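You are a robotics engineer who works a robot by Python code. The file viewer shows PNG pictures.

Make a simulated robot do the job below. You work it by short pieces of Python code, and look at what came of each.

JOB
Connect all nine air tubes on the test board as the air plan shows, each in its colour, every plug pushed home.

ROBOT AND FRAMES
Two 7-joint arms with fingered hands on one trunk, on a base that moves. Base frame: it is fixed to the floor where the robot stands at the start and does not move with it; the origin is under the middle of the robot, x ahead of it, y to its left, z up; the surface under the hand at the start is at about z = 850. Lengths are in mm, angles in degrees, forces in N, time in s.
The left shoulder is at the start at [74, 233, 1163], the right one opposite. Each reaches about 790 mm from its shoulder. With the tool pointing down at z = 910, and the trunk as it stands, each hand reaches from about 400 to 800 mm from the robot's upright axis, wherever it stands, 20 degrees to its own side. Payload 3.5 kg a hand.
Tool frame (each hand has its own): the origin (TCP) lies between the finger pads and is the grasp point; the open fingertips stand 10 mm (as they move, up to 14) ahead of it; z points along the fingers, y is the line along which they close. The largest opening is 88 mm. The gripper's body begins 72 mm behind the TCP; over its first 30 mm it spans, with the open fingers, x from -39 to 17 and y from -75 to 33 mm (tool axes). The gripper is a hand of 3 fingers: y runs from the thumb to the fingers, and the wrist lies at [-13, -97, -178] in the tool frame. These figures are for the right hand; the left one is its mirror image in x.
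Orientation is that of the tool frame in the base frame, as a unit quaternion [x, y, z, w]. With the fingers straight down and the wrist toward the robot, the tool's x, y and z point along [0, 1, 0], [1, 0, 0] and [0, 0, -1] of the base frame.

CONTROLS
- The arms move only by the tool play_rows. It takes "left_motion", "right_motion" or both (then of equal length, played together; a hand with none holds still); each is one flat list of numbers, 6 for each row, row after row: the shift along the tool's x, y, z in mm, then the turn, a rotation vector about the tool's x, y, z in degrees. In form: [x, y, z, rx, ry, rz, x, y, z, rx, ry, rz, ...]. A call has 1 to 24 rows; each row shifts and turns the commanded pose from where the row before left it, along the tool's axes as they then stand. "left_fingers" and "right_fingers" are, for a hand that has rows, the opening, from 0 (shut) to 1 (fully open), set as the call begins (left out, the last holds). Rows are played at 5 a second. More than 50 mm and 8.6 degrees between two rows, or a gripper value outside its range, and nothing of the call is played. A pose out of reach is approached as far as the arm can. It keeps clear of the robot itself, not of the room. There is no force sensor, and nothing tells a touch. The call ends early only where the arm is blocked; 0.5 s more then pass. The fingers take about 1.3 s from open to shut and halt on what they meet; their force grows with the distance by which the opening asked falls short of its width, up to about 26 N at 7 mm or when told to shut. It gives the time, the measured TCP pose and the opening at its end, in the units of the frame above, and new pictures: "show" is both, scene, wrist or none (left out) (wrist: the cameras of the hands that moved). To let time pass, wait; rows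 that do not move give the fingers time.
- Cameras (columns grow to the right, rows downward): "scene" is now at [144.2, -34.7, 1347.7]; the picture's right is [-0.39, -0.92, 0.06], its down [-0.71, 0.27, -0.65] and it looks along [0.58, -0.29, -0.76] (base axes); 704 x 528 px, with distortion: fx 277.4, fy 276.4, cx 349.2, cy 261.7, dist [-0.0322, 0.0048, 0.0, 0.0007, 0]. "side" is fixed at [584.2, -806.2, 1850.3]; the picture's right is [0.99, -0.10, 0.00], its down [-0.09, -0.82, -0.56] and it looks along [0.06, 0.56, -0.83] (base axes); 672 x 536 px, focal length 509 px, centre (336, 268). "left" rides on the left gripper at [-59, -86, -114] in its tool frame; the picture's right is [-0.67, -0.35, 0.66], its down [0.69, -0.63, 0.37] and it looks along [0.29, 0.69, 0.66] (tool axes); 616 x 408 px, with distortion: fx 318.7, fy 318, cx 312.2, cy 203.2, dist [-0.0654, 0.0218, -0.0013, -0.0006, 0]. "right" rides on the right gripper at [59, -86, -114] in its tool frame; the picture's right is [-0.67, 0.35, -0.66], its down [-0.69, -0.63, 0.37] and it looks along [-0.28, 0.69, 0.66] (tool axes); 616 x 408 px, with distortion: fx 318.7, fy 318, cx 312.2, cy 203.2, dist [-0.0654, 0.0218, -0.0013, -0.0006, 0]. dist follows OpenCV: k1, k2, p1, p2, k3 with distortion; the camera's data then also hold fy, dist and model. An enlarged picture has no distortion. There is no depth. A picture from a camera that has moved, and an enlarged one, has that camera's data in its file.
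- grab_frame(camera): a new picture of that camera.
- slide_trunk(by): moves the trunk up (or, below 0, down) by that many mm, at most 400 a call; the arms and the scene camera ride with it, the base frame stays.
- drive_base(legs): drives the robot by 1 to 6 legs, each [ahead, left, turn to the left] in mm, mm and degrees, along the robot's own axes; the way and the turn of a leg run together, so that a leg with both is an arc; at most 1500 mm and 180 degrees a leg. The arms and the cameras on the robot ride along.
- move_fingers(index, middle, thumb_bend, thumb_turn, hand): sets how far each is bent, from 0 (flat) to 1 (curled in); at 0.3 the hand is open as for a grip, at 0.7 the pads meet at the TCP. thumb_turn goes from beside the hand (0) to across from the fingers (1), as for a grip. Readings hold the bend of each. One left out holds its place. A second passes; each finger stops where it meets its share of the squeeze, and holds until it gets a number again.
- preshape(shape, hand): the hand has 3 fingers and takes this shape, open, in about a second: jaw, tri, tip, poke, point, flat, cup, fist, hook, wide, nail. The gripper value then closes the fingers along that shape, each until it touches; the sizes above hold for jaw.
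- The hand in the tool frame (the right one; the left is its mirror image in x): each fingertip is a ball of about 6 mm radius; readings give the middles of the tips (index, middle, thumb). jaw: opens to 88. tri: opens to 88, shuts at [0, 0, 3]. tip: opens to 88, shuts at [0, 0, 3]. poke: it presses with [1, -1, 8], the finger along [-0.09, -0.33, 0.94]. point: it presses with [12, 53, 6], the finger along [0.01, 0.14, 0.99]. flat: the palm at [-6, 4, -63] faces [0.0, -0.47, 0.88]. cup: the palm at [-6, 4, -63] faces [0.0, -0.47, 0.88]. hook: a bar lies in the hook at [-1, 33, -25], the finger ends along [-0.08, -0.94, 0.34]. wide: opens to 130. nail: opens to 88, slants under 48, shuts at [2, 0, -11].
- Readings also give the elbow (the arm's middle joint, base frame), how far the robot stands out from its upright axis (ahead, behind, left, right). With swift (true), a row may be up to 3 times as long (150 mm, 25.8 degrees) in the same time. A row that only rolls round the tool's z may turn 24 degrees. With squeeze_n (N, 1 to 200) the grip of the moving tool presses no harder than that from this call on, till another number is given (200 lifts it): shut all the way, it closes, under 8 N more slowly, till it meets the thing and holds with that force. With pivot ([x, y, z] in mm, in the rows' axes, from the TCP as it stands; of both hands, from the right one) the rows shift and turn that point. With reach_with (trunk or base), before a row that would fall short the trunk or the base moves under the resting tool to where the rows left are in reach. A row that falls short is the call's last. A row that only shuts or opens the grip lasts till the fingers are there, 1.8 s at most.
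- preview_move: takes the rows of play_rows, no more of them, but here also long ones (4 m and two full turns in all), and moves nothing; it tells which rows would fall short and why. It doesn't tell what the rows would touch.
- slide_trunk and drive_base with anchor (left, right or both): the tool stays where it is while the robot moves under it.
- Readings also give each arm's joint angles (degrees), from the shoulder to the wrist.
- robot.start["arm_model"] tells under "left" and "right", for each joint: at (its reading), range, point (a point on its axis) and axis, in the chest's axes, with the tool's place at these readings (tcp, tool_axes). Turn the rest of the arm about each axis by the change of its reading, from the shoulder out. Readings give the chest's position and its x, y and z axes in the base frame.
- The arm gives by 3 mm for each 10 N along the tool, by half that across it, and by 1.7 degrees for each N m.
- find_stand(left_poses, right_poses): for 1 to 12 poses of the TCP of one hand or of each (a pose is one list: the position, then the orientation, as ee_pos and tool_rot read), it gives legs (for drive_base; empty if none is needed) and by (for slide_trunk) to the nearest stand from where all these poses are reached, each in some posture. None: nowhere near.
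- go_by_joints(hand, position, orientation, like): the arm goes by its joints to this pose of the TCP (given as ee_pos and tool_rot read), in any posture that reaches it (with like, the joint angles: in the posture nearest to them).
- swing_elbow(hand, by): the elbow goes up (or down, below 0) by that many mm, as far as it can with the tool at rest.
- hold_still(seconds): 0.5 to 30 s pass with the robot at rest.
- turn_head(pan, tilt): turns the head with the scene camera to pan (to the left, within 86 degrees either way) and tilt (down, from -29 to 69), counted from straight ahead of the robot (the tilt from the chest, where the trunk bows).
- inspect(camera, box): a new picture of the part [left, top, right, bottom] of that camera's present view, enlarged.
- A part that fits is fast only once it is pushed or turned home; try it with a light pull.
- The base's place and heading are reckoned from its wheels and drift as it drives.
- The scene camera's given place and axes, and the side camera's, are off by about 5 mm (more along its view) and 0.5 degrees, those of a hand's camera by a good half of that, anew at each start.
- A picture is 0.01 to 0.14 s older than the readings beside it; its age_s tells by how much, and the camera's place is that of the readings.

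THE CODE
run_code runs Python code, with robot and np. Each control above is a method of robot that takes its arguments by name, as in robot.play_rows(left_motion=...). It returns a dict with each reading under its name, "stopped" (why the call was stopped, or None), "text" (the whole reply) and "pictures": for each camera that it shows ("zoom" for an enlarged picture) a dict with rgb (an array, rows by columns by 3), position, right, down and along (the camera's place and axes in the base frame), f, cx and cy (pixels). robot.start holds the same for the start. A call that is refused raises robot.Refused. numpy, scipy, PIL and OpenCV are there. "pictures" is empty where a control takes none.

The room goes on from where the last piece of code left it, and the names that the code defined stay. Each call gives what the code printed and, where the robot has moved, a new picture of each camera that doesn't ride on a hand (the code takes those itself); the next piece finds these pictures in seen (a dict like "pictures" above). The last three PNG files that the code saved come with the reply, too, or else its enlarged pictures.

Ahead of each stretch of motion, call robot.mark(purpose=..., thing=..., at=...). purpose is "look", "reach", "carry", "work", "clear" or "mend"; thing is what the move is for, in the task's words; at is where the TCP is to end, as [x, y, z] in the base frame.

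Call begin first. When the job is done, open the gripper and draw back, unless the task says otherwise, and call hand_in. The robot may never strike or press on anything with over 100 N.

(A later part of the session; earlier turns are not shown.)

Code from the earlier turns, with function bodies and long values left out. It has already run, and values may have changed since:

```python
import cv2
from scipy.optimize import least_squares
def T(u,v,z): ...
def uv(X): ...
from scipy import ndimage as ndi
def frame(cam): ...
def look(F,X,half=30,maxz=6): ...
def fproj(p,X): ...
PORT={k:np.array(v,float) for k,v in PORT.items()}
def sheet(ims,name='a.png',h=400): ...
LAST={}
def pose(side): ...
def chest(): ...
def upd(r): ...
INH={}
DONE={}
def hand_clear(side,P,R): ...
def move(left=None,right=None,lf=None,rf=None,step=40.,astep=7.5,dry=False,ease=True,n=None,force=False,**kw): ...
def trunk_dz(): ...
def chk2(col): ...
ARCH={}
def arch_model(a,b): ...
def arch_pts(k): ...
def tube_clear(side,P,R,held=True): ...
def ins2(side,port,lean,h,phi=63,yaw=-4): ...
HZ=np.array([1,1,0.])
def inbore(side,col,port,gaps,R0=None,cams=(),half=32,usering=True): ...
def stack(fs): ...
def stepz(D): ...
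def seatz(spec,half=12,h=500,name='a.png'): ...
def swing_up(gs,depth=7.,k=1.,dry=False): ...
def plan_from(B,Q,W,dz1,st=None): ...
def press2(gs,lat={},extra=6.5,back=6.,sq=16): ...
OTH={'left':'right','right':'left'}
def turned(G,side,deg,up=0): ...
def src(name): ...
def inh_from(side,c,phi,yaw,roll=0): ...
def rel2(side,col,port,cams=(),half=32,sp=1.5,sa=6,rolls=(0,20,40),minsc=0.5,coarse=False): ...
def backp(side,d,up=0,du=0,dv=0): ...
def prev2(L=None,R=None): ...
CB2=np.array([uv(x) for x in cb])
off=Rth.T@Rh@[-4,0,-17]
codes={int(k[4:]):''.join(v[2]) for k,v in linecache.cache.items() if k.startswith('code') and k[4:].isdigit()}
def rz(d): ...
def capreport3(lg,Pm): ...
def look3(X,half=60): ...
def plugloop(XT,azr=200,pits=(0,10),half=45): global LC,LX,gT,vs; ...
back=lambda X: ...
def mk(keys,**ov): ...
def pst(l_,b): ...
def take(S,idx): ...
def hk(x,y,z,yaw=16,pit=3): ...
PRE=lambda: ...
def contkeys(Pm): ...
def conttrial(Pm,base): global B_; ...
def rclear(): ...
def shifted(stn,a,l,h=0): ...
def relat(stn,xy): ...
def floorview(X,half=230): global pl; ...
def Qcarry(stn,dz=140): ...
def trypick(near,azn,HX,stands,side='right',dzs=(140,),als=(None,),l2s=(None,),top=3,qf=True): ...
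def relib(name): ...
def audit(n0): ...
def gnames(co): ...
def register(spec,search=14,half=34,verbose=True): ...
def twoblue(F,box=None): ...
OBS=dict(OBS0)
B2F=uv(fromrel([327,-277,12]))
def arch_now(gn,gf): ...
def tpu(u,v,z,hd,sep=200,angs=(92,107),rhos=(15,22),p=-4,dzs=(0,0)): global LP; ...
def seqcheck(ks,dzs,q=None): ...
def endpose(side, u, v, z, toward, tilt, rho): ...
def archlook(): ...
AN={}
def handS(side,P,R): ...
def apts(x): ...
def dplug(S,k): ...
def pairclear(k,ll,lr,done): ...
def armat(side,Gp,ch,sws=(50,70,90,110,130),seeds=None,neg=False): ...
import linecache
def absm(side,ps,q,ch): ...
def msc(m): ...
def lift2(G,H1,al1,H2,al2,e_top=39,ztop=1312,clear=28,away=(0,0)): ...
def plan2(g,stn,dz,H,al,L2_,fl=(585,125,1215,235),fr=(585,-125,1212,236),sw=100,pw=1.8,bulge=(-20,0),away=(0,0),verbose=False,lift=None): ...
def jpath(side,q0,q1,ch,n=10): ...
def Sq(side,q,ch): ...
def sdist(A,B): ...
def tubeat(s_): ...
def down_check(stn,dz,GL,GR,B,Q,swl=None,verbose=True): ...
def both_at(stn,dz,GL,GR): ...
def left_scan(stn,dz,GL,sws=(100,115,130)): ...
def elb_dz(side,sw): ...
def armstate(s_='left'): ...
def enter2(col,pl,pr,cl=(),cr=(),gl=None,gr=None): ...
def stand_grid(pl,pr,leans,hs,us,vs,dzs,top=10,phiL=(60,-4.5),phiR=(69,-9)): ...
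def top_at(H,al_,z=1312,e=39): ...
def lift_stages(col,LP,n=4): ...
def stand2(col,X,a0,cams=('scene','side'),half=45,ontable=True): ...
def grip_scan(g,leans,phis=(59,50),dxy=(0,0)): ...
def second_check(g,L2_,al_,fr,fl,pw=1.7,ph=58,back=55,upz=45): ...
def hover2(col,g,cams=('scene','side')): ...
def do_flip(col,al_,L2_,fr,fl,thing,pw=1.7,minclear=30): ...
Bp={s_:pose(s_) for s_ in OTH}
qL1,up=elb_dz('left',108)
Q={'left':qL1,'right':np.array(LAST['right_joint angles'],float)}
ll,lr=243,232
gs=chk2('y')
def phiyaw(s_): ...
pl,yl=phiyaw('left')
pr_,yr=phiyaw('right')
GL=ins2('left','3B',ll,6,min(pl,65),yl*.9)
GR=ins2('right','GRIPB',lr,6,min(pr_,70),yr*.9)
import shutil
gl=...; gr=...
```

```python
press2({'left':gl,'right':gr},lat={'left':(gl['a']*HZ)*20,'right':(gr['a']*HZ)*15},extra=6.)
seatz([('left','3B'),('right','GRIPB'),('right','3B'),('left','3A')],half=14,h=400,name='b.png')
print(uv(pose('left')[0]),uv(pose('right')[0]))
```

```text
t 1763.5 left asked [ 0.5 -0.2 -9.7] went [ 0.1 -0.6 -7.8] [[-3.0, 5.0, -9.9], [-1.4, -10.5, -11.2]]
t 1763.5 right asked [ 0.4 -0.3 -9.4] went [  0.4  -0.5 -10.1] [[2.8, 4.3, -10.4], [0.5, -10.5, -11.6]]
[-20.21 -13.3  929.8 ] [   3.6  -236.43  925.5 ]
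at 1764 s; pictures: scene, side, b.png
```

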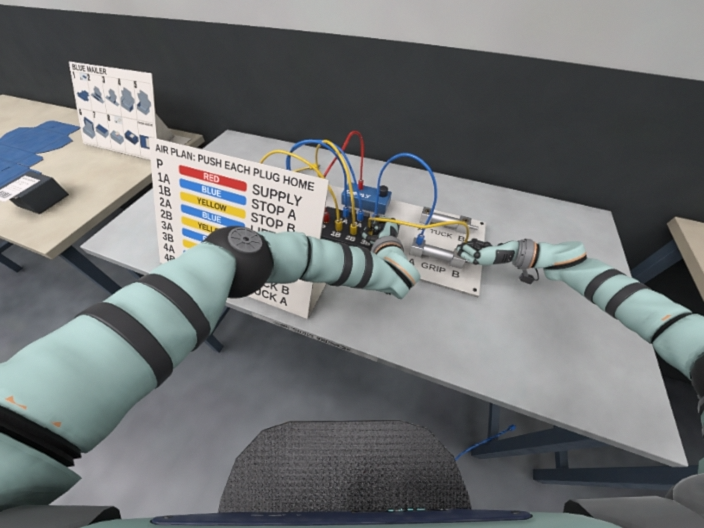

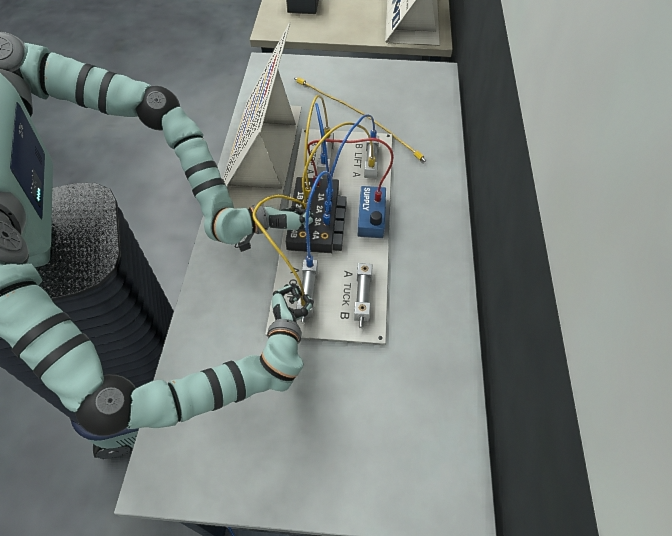

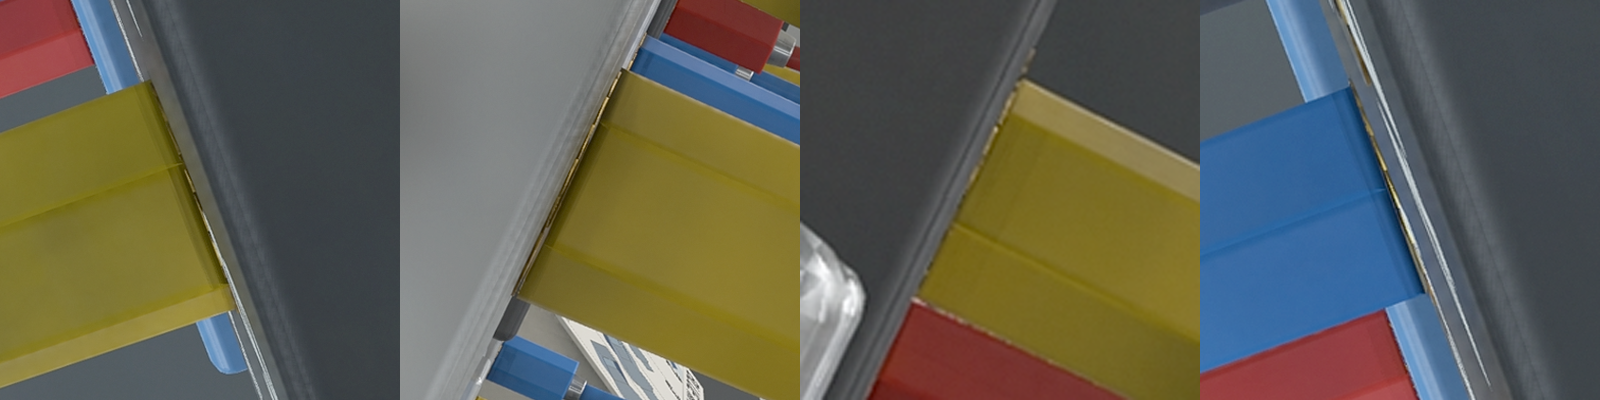

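```python
stepz({'left':2.5,'right':3.0})
seatz([('left','3B'),('right','GRIPB'),('right','3B')],half=12,h=400,name='b.png')
print(uv(pose('left')[0]),uv(pose('right')[0]))
from scipy.interpolate import CubicSpline
def colmask(p,col):
    hsv=cv2.cvtColor(np.ascontiguousarray(np.asarray(p['rgb'])).astype(np.uint8),cv2.COLOR_RGB2HSV).astype(int)
    lo,hi=(17,33) if col=='y' else (98,118)
    return (hsv[...,0]>=lo)&(hsv[...,0]<=hi)&(hsv[...,1]>130)&(hsv[...,2]>45)
def fit_arch(a,b,col,lean=(0,0),cams=('side','scene'),name='a.png',L=440.):
    A=np.array(PORT[a],float) if len(PORT[a])==3 else np.r_[PORT[a],0];A=uv(T(*PORT[a]))+[0,0,31];B=uv(T(*PORT[b]))+[0,0,31]
    M0=arch_model(a,b);M0=M0[(M0[:,2]>A[2]+5)];idx=np.linspace(0,len(M0)-1,9)[1:-1];C0_=np.array([[np.interp(i,np.arange(len(M0)),M0[:,k]) for k in range(3)] for i in idx])
    hh=(C0_[:,2]-A[2])/(C0_[:,2].max()-A[2]);C0_[:,:2]+=np.outer(hh**1.7,lean);C0_[:,2]-=hh**2*np.linalg.norm(lean)**2/400
    X=T(*((A+B)/2+[lean[0]/2,lean[1]/2,80]));vs=[look(frame(c),X,190) for c in cams];Ds=[]
    for p in vs:
        m=colmask(p,col);dt=ndi.distance_transform_edt(m);rid=m&(dt>=ndi.maximum_filter(dt,3)-0.6);Ds.append(ndi.distance_transform_edt(~rid)*((X-p['position'])@p['along'])/p['f'])
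    ts=np.linspace(0,1,45)
    def curve(c): return CubicSpline(np.linspace(0,1,9),np.vstack([A,c.reshape(-1,3),B]),bc_type=((1,[0,0,L]),(1,[0,0,-L])))(ts)
    def res(c):
        C=curve(c);W_=np.array([T(*x) for x in C]);r=[]
        for p,D in zip(vs,Ds):
            px=np.array([fproj(p,x) for x in W_]);r.append(ndi.map_coordinates(D,[px[:,1],px[:,0]],order=1,mode='nearest'))
        sg=np.linalg.norm(np.diff(C,axis=0),axis=1);return np.r_[np.concatenate(r),(sg-sg.mean())*.8,np.diff(C,2,axis=0).ravel()*.5]
    s=least_squares(res,C0_.ravel(),loss='soft_l1',f_scale=3,x_scale=10,diff_step=None,max_nfev=60);C=curve(s.x);ims=[]
    for p in vs:
        im=np.ascontiguousarray(np.asarray(p['rgb'])).copy()
        for x in C: cv2.circle(im,tuple(int(round(v)) for v in fproj(p,T(*x))),2,(255,0,255),-1)
        ims.append(im)
    sheet(ims,name,520);print('length %.0f'%np.linalg.norm(np.diff(C,axis=0),axis=1).sum(),C[::4].round().astype(int).tolist())
    ARCH[a,b]=np.vstack([A-[0,0,25],C,B-[0,0,25]]);return C
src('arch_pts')
C=fit_arch('3B','GRIPB','y',lean=(-90,0))
```

```text
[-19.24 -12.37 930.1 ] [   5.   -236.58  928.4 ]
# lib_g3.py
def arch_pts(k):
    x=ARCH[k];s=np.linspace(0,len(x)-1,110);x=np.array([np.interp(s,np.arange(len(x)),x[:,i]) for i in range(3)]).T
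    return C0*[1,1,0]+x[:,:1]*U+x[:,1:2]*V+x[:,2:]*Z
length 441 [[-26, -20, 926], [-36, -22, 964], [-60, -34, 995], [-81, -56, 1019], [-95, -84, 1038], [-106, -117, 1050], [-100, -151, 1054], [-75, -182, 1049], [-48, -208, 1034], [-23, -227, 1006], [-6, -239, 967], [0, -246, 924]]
at 1764 s; pictures: scene, side, b.png, a.png
```

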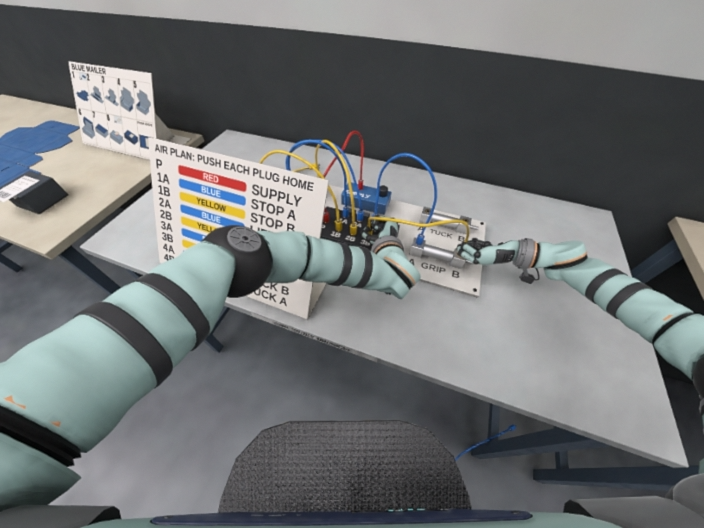

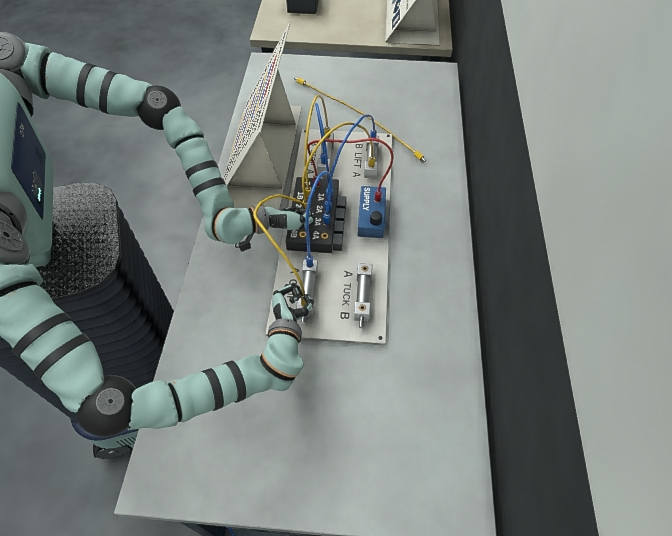

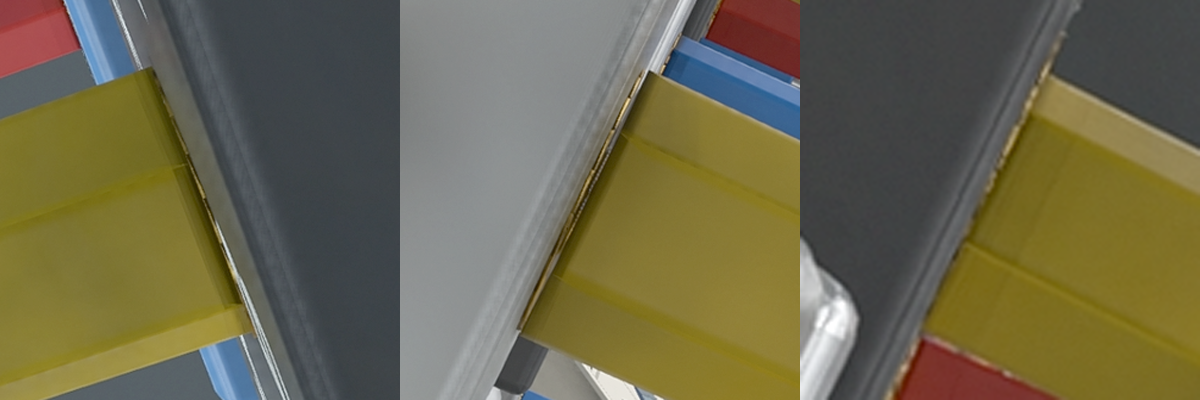

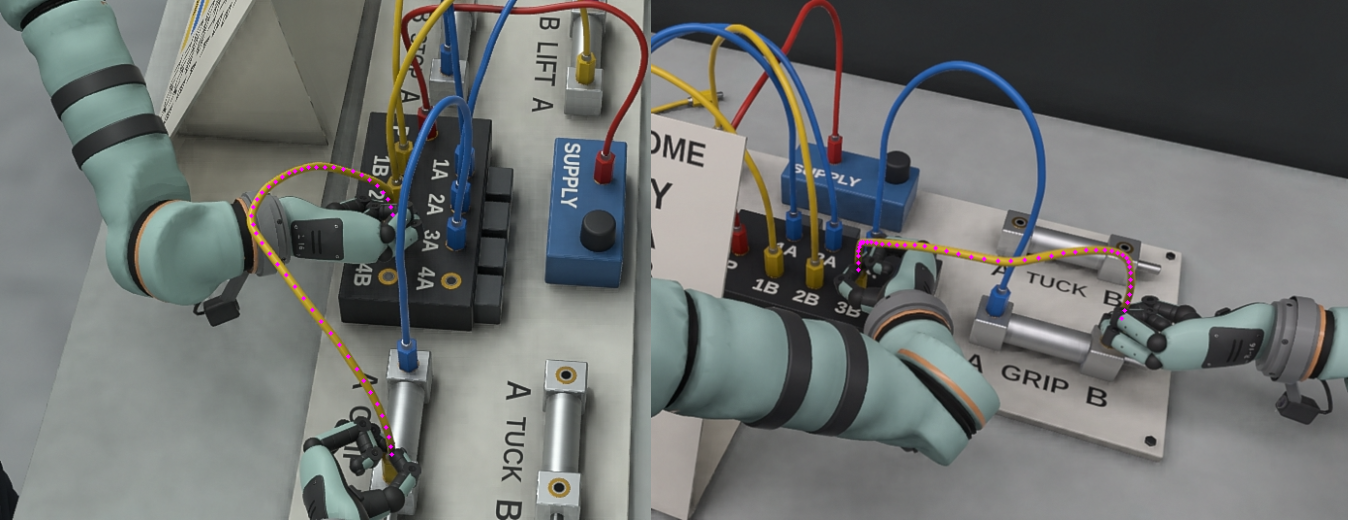

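```python
DONE['3B']='y';DONE['GRIPB']='y'
robot.mark(purpose='clear',thing='yellow tube (3B - GRIP B)',at=backp('left',120,10)[0].tolist())
upd(robot.play_rows(left_motion=[0]*6,right_motion=[0]*6,left_fingers=0.25,right_fingers=0.25))
print(uv(pose('left')[0]),uv(pose('right')[0]))
seatz([('left','3B'),('right','GRIPB'),('right','3B')],half=12,h=400,name='b.png')
C=fit_arch('3B','GRIPB','y',lean=(-90,0))
```

```text
[-20.02 -12.99 929.6 ] [   5.71 -236.86  928.6 ]
length 439 [[-26, -20, 926], [-38, -22, 966], [-60, -35, 997], [-79, -57, 1020], [-93, -85, 1039], [-106, -119, 1051], [-101, -153, 1055], [-77, -182, 1049], [-50, -208, 1033], [-26, -227, 1005], [-8, -240, 967], [0, -246, 924]]
at 1765 s; pictures: scene, side, b.png, a.png
```

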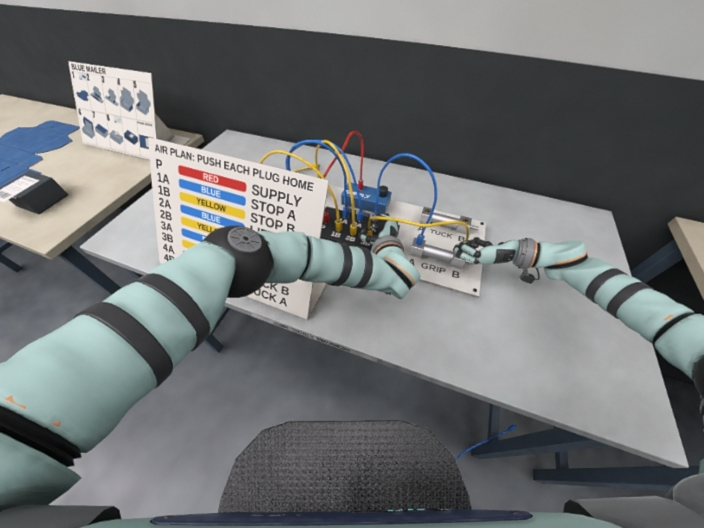

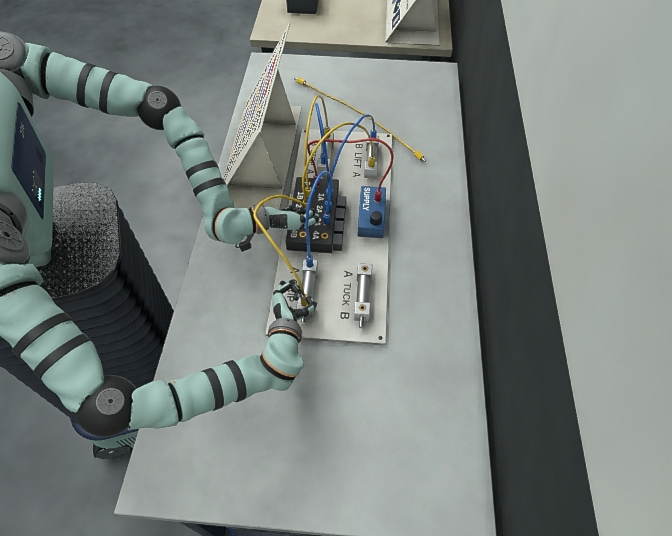

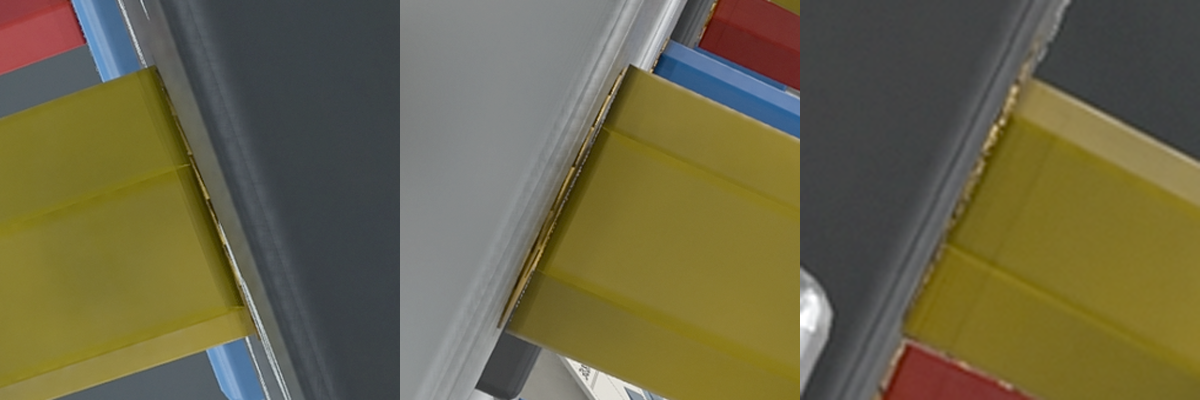

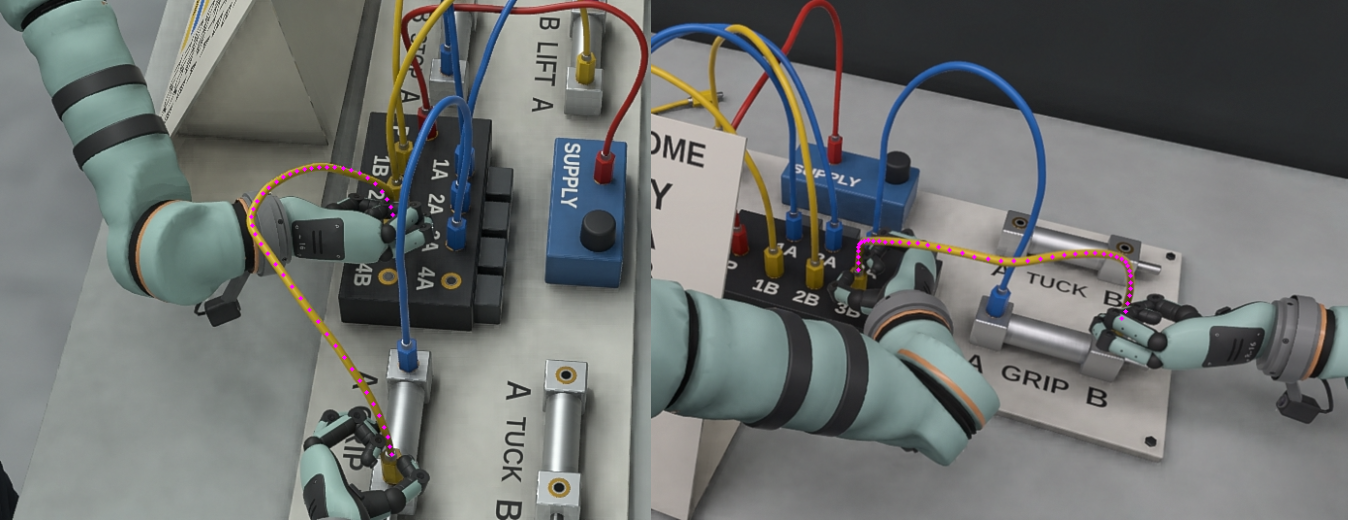

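```python
INH={'left':inh_from('left',[-20.3,-5.2,0.8],62,-6),'right':inh_from('right',[22.5,-6.1,-2.2],71,-9)}
def aw(A_): 
    s=np.linspace(0,len(A_)-1,120);x=np.array([np.interp(s,np.arange(len(A_)),A_[:,i]) for i in range(3)]).T;return np.array([T(*p) for p in x])
AW={'3A':aw(ARCH['3A','GRIPA']),'Y1':aw(ARCH['3B','GRIPB']),'Y1up':aw(AN['3B','GRIPB']),'n4A':aw(AN['4A','TUCKB']),'n4B':aw(AN['4B','TUCKA']),'2A':aw(ARCH['2A','LIFTB'])}
def cl(S,P_): return int((np.linalg.norm(S[:,None,:3]-P_[None],axis=2).min(1)-S[:,3]-3).min())
def portscan(side,port,leans,keys,ph):
    for ln in leans:
        G_=ins2(side,port,ln,-15,*ph);S=handS(side,*G_)[:16];out={}
        for k in keys:
            out[k]=(cl(S,AW[k]),min(cl(S+np.r_[0,0,dz,0],AW[k]) for dz in range(0,220,15)))
        print(side,port,ln,hand_clear(side,*G_),out,'wrist',uv(G_[0]+G_[1]@np.array([13 if side=='left' else -13,-97,-178.])).round())
portscan('left','4A',(295,305,315,325,335),('3A','Y1','n4A','n4B'),(60,-6))
portscan('right','4A',(270,280,290),('3A','Y1','n4A','n4B'),(66,-8))
portscan('left','4B',(215,230,245,260),('3A','Y1','Y1up'),(60,-6))
portscan('right','TUCKA',(205,215,230,245,260),('3A','Y1','n4A'),(66,-8))
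portscan('right','TUCKB',(215,230,245),('Y1','n4B'),(66,-8))
```

```text
left 4A 295 board -1 (part 0) stand 207 {'3A': (-13, -13), 'Y1': (-10, -10), 'n4A': (-1, -13), 'n4B': (24, -16)} wrist [   0. -230. 1016.]
left 4A 305 board 13 (part 0) stand 212 {'3A': (1, -7), 'Y1': (10, 10), 'n4A': (-1, -21), 'n4B': (26, -12)} wrist [  30. -232. 1016.]
left 4A 315 board 13 (part 15) stand 212 {'3A': (17, -10), 'Y1': (34, 34), 'n4A': (-1, -16), 'n4B': (29, -20)} wrist [  60. -229. 1016.]
left 4A 325 board 9 (part 15) stand 207 {'3A': (15, -9), 'Y1': (57, 57), 'n4A': (-1, -34), 'n4B': (14, -15)} wrist [  89. -220. 1016.]
left 4A 335 board 4 (part 15) stand 202 {'3A': (12, -7), 'Y1': (54, 54), 'n4A': (-1, -35), 'n4B': (-6, -23)} wrist [ 116. -207. 1016.]
right 4A 270 board -6 (part 0) stand 194 {'3A': (18, -14), 'Y1': (39, 39), 'n4A': (-2, -39), 'n4B': (1, -11)} wrist [ 121. -210.  998.]
right 4A 280 board -6 (part 0) stand 199 {'3A': (21, -6), 'Y1': (42, 42), 'n4A': (-2, -18), 'n4B': (-20, -24)} wrist [ 145. -191.  998.]
right 4A 290 board -3 (part 0) stand 203 {'3A': (23, -7), 'Y1': (45, 45), 'n4A': (-2, -19), 'n4B': (-35, -41)} wrist [ 166. -168.  998.]
left 4B 215 board 6 (part 14) stand 57 {'3A': (44, 16), 'Y1': (15, -14), 'Y1up': (15, -7)} wrist [-198.  -64. 1016.]
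left 4B 230 board 14 (part 14) stand 95 {'3A': (35, 11), 'Y1': (19, -23), 'Y1up': (19, -5)} wrist [-191. -109. 1016.]
left 4B 245 board 21 (part 14) stand 128 {'3A': (29, 5), 'Y1': (14, -24), 'Y1up': (24, -12)} wrist [-173. -150. 1016.]
left 4B 260 board 22 (part 14) stand 156 {'3A': (21, 1), 'Y1': (9, -39), 'Y1up': (29, -15)} wrist [-145. -185. 1016.]
right TUCKA 205 board 12 (part 0) stand 286 {'3A': (53, 52), 'Y1': (15, 15), 'n4A': (26, -18)} wrist [  29. -293.  996.]
right TUCKA 215 board 22 (part 14) stand 293 {'3A': (56, 56), 'Y1': (38, 38), 'n4A': (9, -17)} wrist [  57. -308.  996.]
right TUCKA 230 board 19 (part 0) stand 301 {'3A': (65, 65), 'Y1': (69, 69), 'n4A': (-14, -15)} wrist [ 101. -320.  996.]
right TUCKA 245 board 19 (part 0) stand 304 {'3A': (73, 73), 'Y1': (90, 90), 'n4A': (-19, -23)} wrist [ 148. -320.  996.]
right TUCKA 260 board 24 (part 14) stand 310 {'3A': (81, 81), 'Y1': (97, 97), 'n4A': (-1, -14)} wrist [ 192. -308.  996.]
right TUCKB 215 board 22 (part 14) stand 362 {'Y1': (60, 60), 'n4B': (72, 72)} wrist [  57. -410.  996.]
right TUCKB 230 board 22 (part 14) stand 365 {'Y1': (68, 68), 'n4B': (77, 76)} wrist [ 101. -422.  996.]
right TUCKB 245 board 23 (part 14) stand 370 {'Y1': (74, 74), 'n4B': (82, 81)} wrist [ 148. -422.  996.]
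at 1765 s; pictures: none, as the robot has not moved
```

```python
WL=[backp('left',28,3),backp('left',60,2,-25),backp('left',95,2,-85,0),backp('left',110,60,-115,-20),backp('left',100,190,-95,-20)]
WR=[backp('right',26,10),backp('right',50,40),backp('right',60,90,0,-30),backp('right',60,160,0,-70),backp('right',60,220,0,-100)]
PS=move(left=WL,right=WR,dry=True,step=24)
for s_ in PS: print(s_,[min(v[0] for v in tube_clear(s_,*p,held=False).values()) for p in PS[s_]])
print(prev2(WL,WR),absm('left',PS['left'],LAST['left_joint angles'],chest()),[uv(w[0]).round().tolist() for w in WL])
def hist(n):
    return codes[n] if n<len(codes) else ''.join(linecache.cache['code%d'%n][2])
import re
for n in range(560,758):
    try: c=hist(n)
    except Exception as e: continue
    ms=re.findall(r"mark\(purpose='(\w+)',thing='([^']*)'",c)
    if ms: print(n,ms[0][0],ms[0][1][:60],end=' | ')
```

```text
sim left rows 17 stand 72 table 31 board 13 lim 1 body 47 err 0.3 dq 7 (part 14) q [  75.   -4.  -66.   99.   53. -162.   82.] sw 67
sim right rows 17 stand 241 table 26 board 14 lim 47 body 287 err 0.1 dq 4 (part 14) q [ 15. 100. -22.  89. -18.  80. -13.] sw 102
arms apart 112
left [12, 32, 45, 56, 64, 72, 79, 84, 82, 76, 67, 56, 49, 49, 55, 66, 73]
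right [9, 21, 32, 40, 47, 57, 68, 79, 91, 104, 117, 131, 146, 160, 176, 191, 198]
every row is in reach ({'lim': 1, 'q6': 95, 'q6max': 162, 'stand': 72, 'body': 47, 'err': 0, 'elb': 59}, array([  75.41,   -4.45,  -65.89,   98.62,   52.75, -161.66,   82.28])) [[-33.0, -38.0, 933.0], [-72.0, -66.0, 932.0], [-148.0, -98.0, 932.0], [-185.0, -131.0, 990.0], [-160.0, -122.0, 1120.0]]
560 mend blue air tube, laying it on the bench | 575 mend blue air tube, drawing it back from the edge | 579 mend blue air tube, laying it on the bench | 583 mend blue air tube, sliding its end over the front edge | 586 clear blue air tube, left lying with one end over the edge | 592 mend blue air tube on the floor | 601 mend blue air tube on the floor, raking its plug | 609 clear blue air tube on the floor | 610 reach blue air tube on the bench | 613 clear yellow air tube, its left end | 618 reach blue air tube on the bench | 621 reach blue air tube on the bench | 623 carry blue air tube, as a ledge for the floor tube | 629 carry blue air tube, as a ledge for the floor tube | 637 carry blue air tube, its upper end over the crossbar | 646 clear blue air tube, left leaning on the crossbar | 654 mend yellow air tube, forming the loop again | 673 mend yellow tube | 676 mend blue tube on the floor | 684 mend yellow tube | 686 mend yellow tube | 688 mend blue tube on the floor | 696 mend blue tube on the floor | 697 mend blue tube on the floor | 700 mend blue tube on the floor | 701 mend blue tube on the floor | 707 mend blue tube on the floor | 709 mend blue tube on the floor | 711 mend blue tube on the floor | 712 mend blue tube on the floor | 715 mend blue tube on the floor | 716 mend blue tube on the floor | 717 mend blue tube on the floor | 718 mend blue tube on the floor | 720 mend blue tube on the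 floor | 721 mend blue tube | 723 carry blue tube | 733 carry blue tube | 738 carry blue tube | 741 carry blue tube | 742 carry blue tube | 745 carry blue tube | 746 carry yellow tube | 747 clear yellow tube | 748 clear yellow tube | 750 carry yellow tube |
at 1765 s; pictures: scene, side
```

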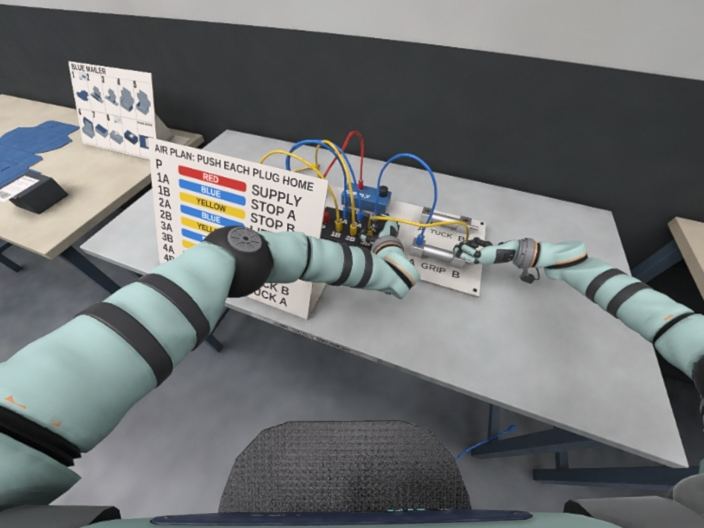

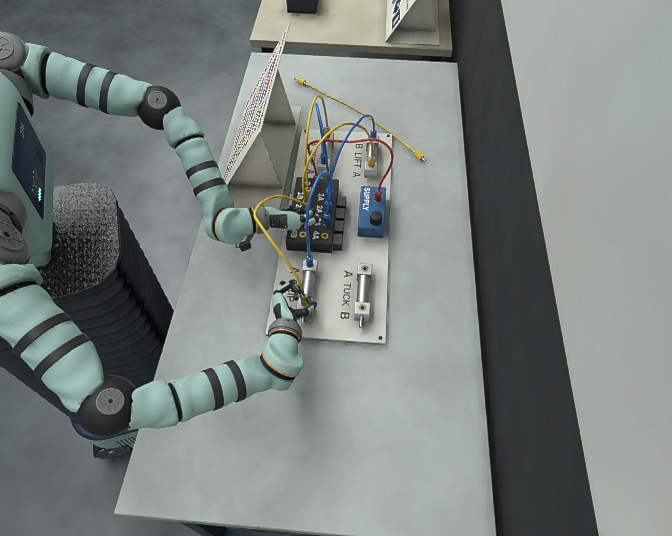

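```python
P_,R_=pose('left');tn=lambda d:turned((P_,R_),'left',d)[1]
WL=[backp('left',28,3),(backp('left',60,2,-22)[0],tn(-5)),(backp('left',92,4,-75,0)[0],tn(-18)),(backp('left',110,65,-100,-20)[0],tn(-35)),(backp('left',100,190,-90,-20)[0],tn(-55))]
WR=[backp('right',26,10),backp('right',50,40),backp('right',60,90,0,-20),backp('right',60,150,0,-40),backp('right',60,200,0,-50)]
PS=move(left=WL,right=WR,dry=True,step=24);tc={s_:[min(v[0] for v in tube_clear(s_,*p,held=False).values()) for p in PS[s_]] for s_ in PS};print(tc['left']);m=absm('left',PS['left'],LAST['left_joint angles'],chest())[0];print(m)
if min(tc['left'][1:])>20 and m['stand']>40 and m['q6max']<130: move(left=WL,right=WR,step=24)
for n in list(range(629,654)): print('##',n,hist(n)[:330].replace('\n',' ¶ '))
```

```text
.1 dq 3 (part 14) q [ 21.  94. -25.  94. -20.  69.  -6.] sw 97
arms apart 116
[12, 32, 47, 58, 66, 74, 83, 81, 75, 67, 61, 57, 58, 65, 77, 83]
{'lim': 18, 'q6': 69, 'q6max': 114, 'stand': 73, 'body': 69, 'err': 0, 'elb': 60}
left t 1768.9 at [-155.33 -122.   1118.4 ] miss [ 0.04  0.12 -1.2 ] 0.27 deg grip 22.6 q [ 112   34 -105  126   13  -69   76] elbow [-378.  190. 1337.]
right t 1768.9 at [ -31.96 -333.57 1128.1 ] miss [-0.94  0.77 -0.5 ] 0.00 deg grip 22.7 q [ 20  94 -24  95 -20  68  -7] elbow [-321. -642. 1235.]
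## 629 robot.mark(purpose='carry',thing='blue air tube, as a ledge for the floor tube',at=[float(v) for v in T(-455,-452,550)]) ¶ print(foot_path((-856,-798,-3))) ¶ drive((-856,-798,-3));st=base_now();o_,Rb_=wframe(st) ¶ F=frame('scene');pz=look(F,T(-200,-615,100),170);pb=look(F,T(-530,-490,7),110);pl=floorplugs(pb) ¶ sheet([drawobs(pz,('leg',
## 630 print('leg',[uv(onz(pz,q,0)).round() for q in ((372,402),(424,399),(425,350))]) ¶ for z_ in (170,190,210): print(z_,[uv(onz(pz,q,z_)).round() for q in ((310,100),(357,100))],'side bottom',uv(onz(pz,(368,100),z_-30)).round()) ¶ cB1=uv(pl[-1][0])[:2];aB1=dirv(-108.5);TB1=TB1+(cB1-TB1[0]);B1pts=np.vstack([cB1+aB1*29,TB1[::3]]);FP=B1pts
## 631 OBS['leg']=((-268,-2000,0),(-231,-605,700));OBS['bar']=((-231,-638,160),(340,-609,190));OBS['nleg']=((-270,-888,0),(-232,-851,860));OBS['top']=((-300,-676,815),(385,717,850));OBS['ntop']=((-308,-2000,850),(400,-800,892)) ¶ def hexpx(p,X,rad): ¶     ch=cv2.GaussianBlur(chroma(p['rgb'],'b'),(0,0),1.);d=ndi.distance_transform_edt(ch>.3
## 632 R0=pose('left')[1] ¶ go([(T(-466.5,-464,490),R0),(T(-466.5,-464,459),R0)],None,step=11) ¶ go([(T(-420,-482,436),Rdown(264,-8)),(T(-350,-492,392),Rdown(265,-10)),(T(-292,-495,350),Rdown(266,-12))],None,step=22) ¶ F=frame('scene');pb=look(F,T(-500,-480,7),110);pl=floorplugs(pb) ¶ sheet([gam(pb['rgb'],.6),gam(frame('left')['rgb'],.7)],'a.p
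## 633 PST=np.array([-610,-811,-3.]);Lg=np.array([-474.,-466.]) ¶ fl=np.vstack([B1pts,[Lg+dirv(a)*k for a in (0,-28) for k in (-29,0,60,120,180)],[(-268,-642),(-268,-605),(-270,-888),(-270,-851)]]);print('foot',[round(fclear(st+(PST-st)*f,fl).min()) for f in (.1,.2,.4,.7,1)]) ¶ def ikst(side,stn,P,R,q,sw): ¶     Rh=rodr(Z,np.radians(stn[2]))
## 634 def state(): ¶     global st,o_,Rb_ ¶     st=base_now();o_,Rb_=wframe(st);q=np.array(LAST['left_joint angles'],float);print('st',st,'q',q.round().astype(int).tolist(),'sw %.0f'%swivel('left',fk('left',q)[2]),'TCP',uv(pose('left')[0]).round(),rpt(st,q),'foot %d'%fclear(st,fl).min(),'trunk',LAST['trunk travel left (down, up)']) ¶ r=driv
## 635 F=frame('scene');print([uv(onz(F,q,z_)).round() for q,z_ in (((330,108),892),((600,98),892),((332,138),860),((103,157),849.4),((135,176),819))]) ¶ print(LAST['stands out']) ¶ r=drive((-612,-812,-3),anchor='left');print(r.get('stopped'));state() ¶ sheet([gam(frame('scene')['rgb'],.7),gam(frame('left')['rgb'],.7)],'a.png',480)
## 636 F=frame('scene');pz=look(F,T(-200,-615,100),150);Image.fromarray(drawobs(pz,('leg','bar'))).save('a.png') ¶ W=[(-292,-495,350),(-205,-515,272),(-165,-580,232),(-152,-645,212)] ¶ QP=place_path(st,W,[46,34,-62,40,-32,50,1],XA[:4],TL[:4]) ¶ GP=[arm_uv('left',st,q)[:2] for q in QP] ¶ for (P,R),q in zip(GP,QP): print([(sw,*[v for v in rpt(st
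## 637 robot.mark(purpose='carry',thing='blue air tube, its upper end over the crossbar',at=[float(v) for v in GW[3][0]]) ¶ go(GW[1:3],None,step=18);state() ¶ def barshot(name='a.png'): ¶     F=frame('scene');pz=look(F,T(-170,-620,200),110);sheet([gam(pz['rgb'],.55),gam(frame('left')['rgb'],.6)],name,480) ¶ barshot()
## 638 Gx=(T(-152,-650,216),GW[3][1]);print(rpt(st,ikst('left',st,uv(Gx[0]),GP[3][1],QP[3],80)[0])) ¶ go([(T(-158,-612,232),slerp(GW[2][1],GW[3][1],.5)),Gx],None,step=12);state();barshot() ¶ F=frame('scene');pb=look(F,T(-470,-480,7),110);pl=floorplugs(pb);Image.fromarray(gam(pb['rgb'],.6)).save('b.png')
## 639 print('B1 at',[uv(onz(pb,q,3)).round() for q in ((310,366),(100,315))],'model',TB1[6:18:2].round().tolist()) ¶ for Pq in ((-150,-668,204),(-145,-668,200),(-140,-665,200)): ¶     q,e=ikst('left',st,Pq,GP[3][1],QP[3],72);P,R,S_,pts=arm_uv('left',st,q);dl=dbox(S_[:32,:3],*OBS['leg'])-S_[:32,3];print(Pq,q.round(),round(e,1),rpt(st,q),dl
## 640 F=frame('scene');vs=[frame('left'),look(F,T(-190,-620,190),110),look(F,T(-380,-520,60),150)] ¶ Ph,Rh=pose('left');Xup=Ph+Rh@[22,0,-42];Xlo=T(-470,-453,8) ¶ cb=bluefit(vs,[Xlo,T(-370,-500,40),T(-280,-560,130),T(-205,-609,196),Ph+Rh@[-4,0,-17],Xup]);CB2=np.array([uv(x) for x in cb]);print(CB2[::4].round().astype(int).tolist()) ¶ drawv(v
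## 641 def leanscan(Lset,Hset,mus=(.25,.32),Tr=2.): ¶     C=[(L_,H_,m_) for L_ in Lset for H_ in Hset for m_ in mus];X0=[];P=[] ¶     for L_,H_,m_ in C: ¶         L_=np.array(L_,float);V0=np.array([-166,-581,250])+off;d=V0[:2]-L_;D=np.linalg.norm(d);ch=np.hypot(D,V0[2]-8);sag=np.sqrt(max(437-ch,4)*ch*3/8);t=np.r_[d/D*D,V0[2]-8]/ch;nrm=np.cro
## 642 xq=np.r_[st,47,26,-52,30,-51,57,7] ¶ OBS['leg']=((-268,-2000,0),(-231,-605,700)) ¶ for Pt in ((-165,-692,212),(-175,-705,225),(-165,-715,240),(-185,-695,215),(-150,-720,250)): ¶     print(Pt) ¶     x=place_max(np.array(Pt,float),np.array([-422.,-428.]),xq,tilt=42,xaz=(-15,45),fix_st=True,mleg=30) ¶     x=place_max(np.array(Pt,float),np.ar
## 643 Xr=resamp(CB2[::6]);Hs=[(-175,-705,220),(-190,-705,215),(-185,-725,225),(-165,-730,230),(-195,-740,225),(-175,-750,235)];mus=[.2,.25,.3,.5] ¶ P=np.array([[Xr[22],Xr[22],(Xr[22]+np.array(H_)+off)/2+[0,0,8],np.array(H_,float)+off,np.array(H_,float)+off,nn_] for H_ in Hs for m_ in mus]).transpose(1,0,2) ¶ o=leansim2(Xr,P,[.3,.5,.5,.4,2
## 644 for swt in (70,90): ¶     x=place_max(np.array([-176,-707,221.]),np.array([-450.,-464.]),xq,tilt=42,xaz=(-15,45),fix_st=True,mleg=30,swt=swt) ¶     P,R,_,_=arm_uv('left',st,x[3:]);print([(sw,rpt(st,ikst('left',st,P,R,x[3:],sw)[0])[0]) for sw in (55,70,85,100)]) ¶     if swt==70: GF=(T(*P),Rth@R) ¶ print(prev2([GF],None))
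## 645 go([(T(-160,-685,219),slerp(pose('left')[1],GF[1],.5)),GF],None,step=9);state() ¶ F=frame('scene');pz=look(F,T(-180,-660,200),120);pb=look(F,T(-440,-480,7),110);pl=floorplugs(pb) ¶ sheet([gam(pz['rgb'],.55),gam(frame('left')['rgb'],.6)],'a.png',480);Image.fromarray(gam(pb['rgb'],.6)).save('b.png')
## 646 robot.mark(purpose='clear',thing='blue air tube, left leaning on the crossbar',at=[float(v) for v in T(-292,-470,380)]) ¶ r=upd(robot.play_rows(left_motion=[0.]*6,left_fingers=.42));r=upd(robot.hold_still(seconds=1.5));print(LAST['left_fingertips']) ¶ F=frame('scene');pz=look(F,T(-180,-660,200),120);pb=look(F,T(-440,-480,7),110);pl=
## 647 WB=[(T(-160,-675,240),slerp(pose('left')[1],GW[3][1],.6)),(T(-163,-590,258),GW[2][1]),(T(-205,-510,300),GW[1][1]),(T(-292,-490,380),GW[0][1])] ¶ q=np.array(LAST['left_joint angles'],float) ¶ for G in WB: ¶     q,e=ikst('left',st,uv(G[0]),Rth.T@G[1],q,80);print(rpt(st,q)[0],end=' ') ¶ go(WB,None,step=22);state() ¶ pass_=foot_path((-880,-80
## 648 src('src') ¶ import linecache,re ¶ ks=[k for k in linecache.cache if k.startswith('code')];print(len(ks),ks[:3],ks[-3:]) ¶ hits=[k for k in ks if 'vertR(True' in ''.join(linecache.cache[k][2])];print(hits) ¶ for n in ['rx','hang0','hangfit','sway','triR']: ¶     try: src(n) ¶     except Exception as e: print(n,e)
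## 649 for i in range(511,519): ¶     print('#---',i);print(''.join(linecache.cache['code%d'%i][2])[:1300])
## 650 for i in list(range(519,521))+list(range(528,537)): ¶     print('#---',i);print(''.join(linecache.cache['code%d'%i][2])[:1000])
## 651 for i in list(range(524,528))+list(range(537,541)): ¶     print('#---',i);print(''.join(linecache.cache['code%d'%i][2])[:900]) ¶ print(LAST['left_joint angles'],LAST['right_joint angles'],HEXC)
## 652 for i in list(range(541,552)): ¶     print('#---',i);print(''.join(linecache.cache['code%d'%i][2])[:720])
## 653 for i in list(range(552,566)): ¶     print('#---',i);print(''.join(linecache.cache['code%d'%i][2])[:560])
at 1769 s; pictures: scene, side
```

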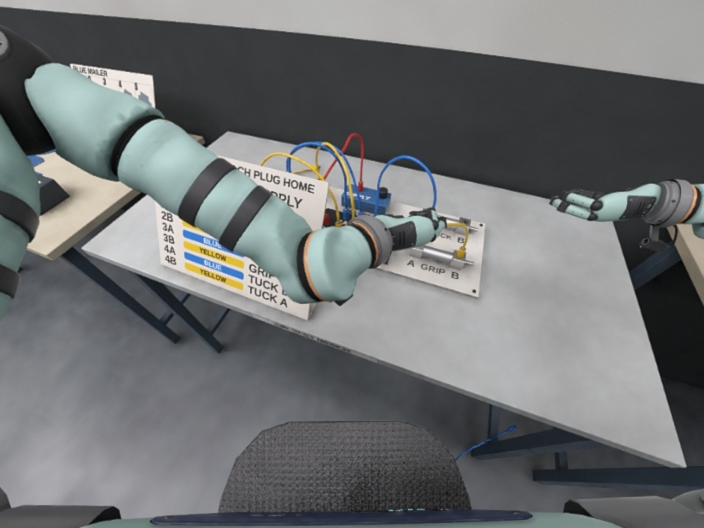

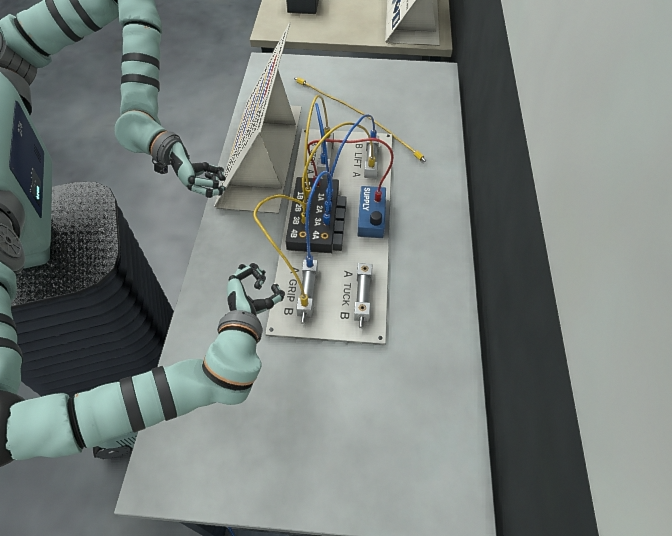

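```python
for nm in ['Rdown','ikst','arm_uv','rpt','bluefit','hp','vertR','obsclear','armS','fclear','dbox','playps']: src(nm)
print(OBS,CB2[::4].round().astype(int).tolist(),B2F.round().tolist() if hasattr(B2F,'round') else B2F,{k:LAST[k] for k in LAST if 'trunk' in k or 'head' in k})
```

```text
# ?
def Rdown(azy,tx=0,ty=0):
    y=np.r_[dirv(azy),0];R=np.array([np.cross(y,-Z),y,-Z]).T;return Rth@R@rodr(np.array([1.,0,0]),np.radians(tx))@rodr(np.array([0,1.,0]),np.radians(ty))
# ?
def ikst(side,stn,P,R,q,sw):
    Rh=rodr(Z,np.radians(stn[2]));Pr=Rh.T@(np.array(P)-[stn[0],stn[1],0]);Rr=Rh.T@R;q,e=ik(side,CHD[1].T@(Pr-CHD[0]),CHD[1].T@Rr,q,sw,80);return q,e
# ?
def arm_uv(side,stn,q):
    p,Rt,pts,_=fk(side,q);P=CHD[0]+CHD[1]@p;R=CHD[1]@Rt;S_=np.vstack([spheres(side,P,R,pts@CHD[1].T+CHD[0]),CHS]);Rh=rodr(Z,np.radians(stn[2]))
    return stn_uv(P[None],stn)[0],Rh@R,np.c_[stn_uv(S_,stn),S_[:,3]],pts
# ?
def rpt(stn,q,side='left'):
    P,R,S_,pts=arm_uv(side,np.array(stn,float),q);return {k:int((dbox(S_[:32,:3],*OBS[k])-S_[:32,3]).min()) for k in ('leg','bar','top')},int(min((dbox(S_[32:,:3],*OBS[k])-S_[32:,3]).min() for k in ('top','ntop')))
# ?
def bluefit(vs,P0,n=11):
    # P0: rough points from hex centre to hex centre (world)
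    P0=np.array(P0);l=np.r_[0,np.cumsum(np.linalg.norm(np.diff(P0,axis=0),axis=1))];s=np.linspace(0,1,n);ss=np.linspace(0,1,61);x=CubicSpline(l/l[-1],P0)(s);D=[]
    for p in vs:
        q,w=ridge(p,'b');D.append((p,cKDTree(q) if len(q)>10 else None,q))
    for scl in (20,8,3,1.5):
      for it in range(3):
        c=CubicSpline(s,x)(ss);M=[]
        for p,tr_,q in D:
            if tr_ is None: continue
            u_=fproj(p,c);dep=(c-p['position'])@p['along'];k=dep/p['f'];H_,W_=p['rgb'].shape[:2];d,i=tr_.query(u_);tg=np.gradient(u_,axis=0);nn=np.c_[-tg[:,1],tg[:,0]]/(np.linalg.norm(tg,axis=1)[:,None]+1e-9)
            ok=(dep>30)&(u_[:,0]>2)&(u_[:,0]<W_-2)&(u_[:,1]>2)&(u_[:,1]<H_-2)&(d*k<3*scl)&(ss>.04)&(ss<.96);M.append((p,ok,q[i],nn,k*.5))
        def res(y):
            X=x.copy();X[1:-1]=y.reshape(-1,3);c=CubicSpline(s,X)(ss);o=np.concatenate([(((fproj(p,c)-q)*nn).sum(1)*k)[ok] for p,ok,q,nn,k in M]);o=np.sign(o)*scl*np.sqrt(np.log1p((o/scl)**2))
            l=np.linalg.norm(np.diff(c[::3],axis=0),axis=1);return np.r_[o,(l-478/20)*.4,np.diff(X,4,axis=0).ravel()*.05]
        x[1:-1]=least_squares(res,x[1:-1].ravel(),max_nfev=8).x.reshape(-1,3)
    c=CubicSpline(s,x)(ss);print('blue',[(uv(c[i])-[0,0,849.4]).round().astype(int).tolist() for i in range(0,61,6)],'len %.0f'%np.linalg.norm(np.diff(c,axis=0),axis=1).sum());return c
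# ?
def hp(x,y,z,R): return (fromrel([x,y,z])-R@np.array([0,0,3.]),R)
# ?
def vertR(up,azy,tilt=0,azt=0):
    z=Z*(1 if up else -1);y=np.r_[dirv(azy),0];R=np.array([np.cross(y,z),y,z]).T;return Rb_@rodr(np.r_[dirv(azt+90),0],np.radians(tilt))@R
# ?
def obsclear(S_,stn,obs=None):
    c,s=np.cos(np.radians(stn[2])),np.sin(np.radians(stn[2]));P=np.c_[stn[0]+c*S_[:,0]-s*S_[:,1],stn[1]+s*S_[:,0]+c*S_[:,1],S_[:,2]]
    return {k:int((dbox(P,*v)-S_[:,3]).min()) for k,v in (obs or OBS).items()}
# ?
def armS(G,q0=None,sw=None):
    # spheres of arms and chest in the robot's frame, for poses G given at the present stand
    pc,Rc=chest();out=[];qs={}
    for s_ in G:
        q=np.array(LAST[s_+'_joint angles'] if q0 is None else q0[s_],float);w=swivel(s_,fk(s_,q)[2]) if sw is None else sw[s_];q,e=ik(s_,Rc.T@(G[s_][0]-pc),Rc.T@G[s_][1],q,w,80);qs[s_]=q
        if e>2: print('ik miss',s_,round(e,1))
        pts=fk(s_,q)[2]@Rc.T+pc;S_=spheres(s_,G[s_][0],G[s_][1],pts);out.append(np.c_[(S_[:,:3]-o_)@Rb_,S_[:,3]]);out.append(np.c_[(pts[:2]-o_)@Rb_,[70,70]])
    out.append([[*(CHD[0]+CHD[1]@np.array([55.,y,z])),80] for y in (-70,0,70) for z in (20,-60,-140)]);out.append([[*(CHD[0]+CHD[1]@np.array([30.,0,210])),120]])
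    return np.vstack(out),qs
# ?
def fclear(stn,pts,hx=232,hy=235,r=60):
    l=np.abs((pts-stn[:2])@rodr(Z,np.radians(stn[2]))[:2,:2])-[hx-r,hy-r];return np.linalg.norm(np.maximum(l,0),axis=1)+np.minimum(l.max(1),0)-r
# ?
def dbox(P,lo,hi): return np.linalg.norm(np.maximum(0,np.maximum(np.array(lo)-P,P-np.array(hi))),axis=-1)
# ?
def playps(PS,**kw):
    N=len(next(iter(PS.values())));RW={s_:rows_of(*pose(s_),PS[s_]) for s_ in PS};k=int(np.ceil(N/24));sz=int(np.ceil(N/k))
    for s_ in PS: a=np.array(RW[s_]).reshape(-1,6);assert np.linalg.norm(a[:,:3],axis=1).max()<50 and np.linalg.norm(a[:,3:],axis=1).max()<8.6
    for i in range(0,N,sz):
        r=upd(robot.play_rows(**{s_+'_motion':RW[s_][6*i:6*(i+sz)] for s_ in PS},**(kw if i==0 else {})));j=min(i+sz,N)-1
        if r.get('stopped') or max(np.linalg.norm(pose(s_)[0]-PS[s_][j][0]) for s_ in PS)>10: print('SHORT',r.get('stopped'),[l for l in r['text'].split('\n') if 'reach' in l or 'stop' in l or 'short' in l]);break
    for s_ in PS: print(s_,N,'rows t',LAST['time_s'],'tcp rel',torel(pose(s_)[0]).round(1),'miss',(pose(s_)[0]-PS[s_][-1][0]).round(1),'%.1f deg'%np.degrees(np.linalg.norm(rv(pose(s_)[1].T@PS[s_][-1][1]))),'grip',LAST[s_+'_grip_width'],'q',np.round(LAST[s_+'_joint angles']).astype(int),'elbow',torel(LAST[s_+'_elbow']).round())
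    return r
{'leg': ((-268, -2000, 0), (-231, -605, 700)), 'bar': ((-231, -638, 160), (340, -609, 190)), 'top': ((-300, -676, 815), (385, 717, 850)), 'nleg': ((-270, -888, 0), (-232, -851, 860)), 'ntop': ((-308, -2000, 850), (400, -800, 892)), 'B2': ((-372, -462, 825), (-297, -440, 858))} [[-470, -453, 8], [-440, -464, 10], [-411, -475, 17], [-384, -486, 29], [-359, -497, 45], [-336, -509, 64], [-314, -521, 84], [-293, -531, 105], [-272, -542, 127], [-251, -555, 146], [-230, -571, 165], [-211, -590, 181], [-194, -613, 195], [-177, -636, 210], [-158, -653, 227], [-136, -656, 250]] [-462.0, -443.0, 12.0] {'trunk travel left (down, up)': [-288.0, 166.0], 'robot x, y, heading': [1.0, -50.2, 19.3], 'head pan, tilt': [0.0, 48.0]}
at 1769 s; pictures: none, as the robot has not moved
```

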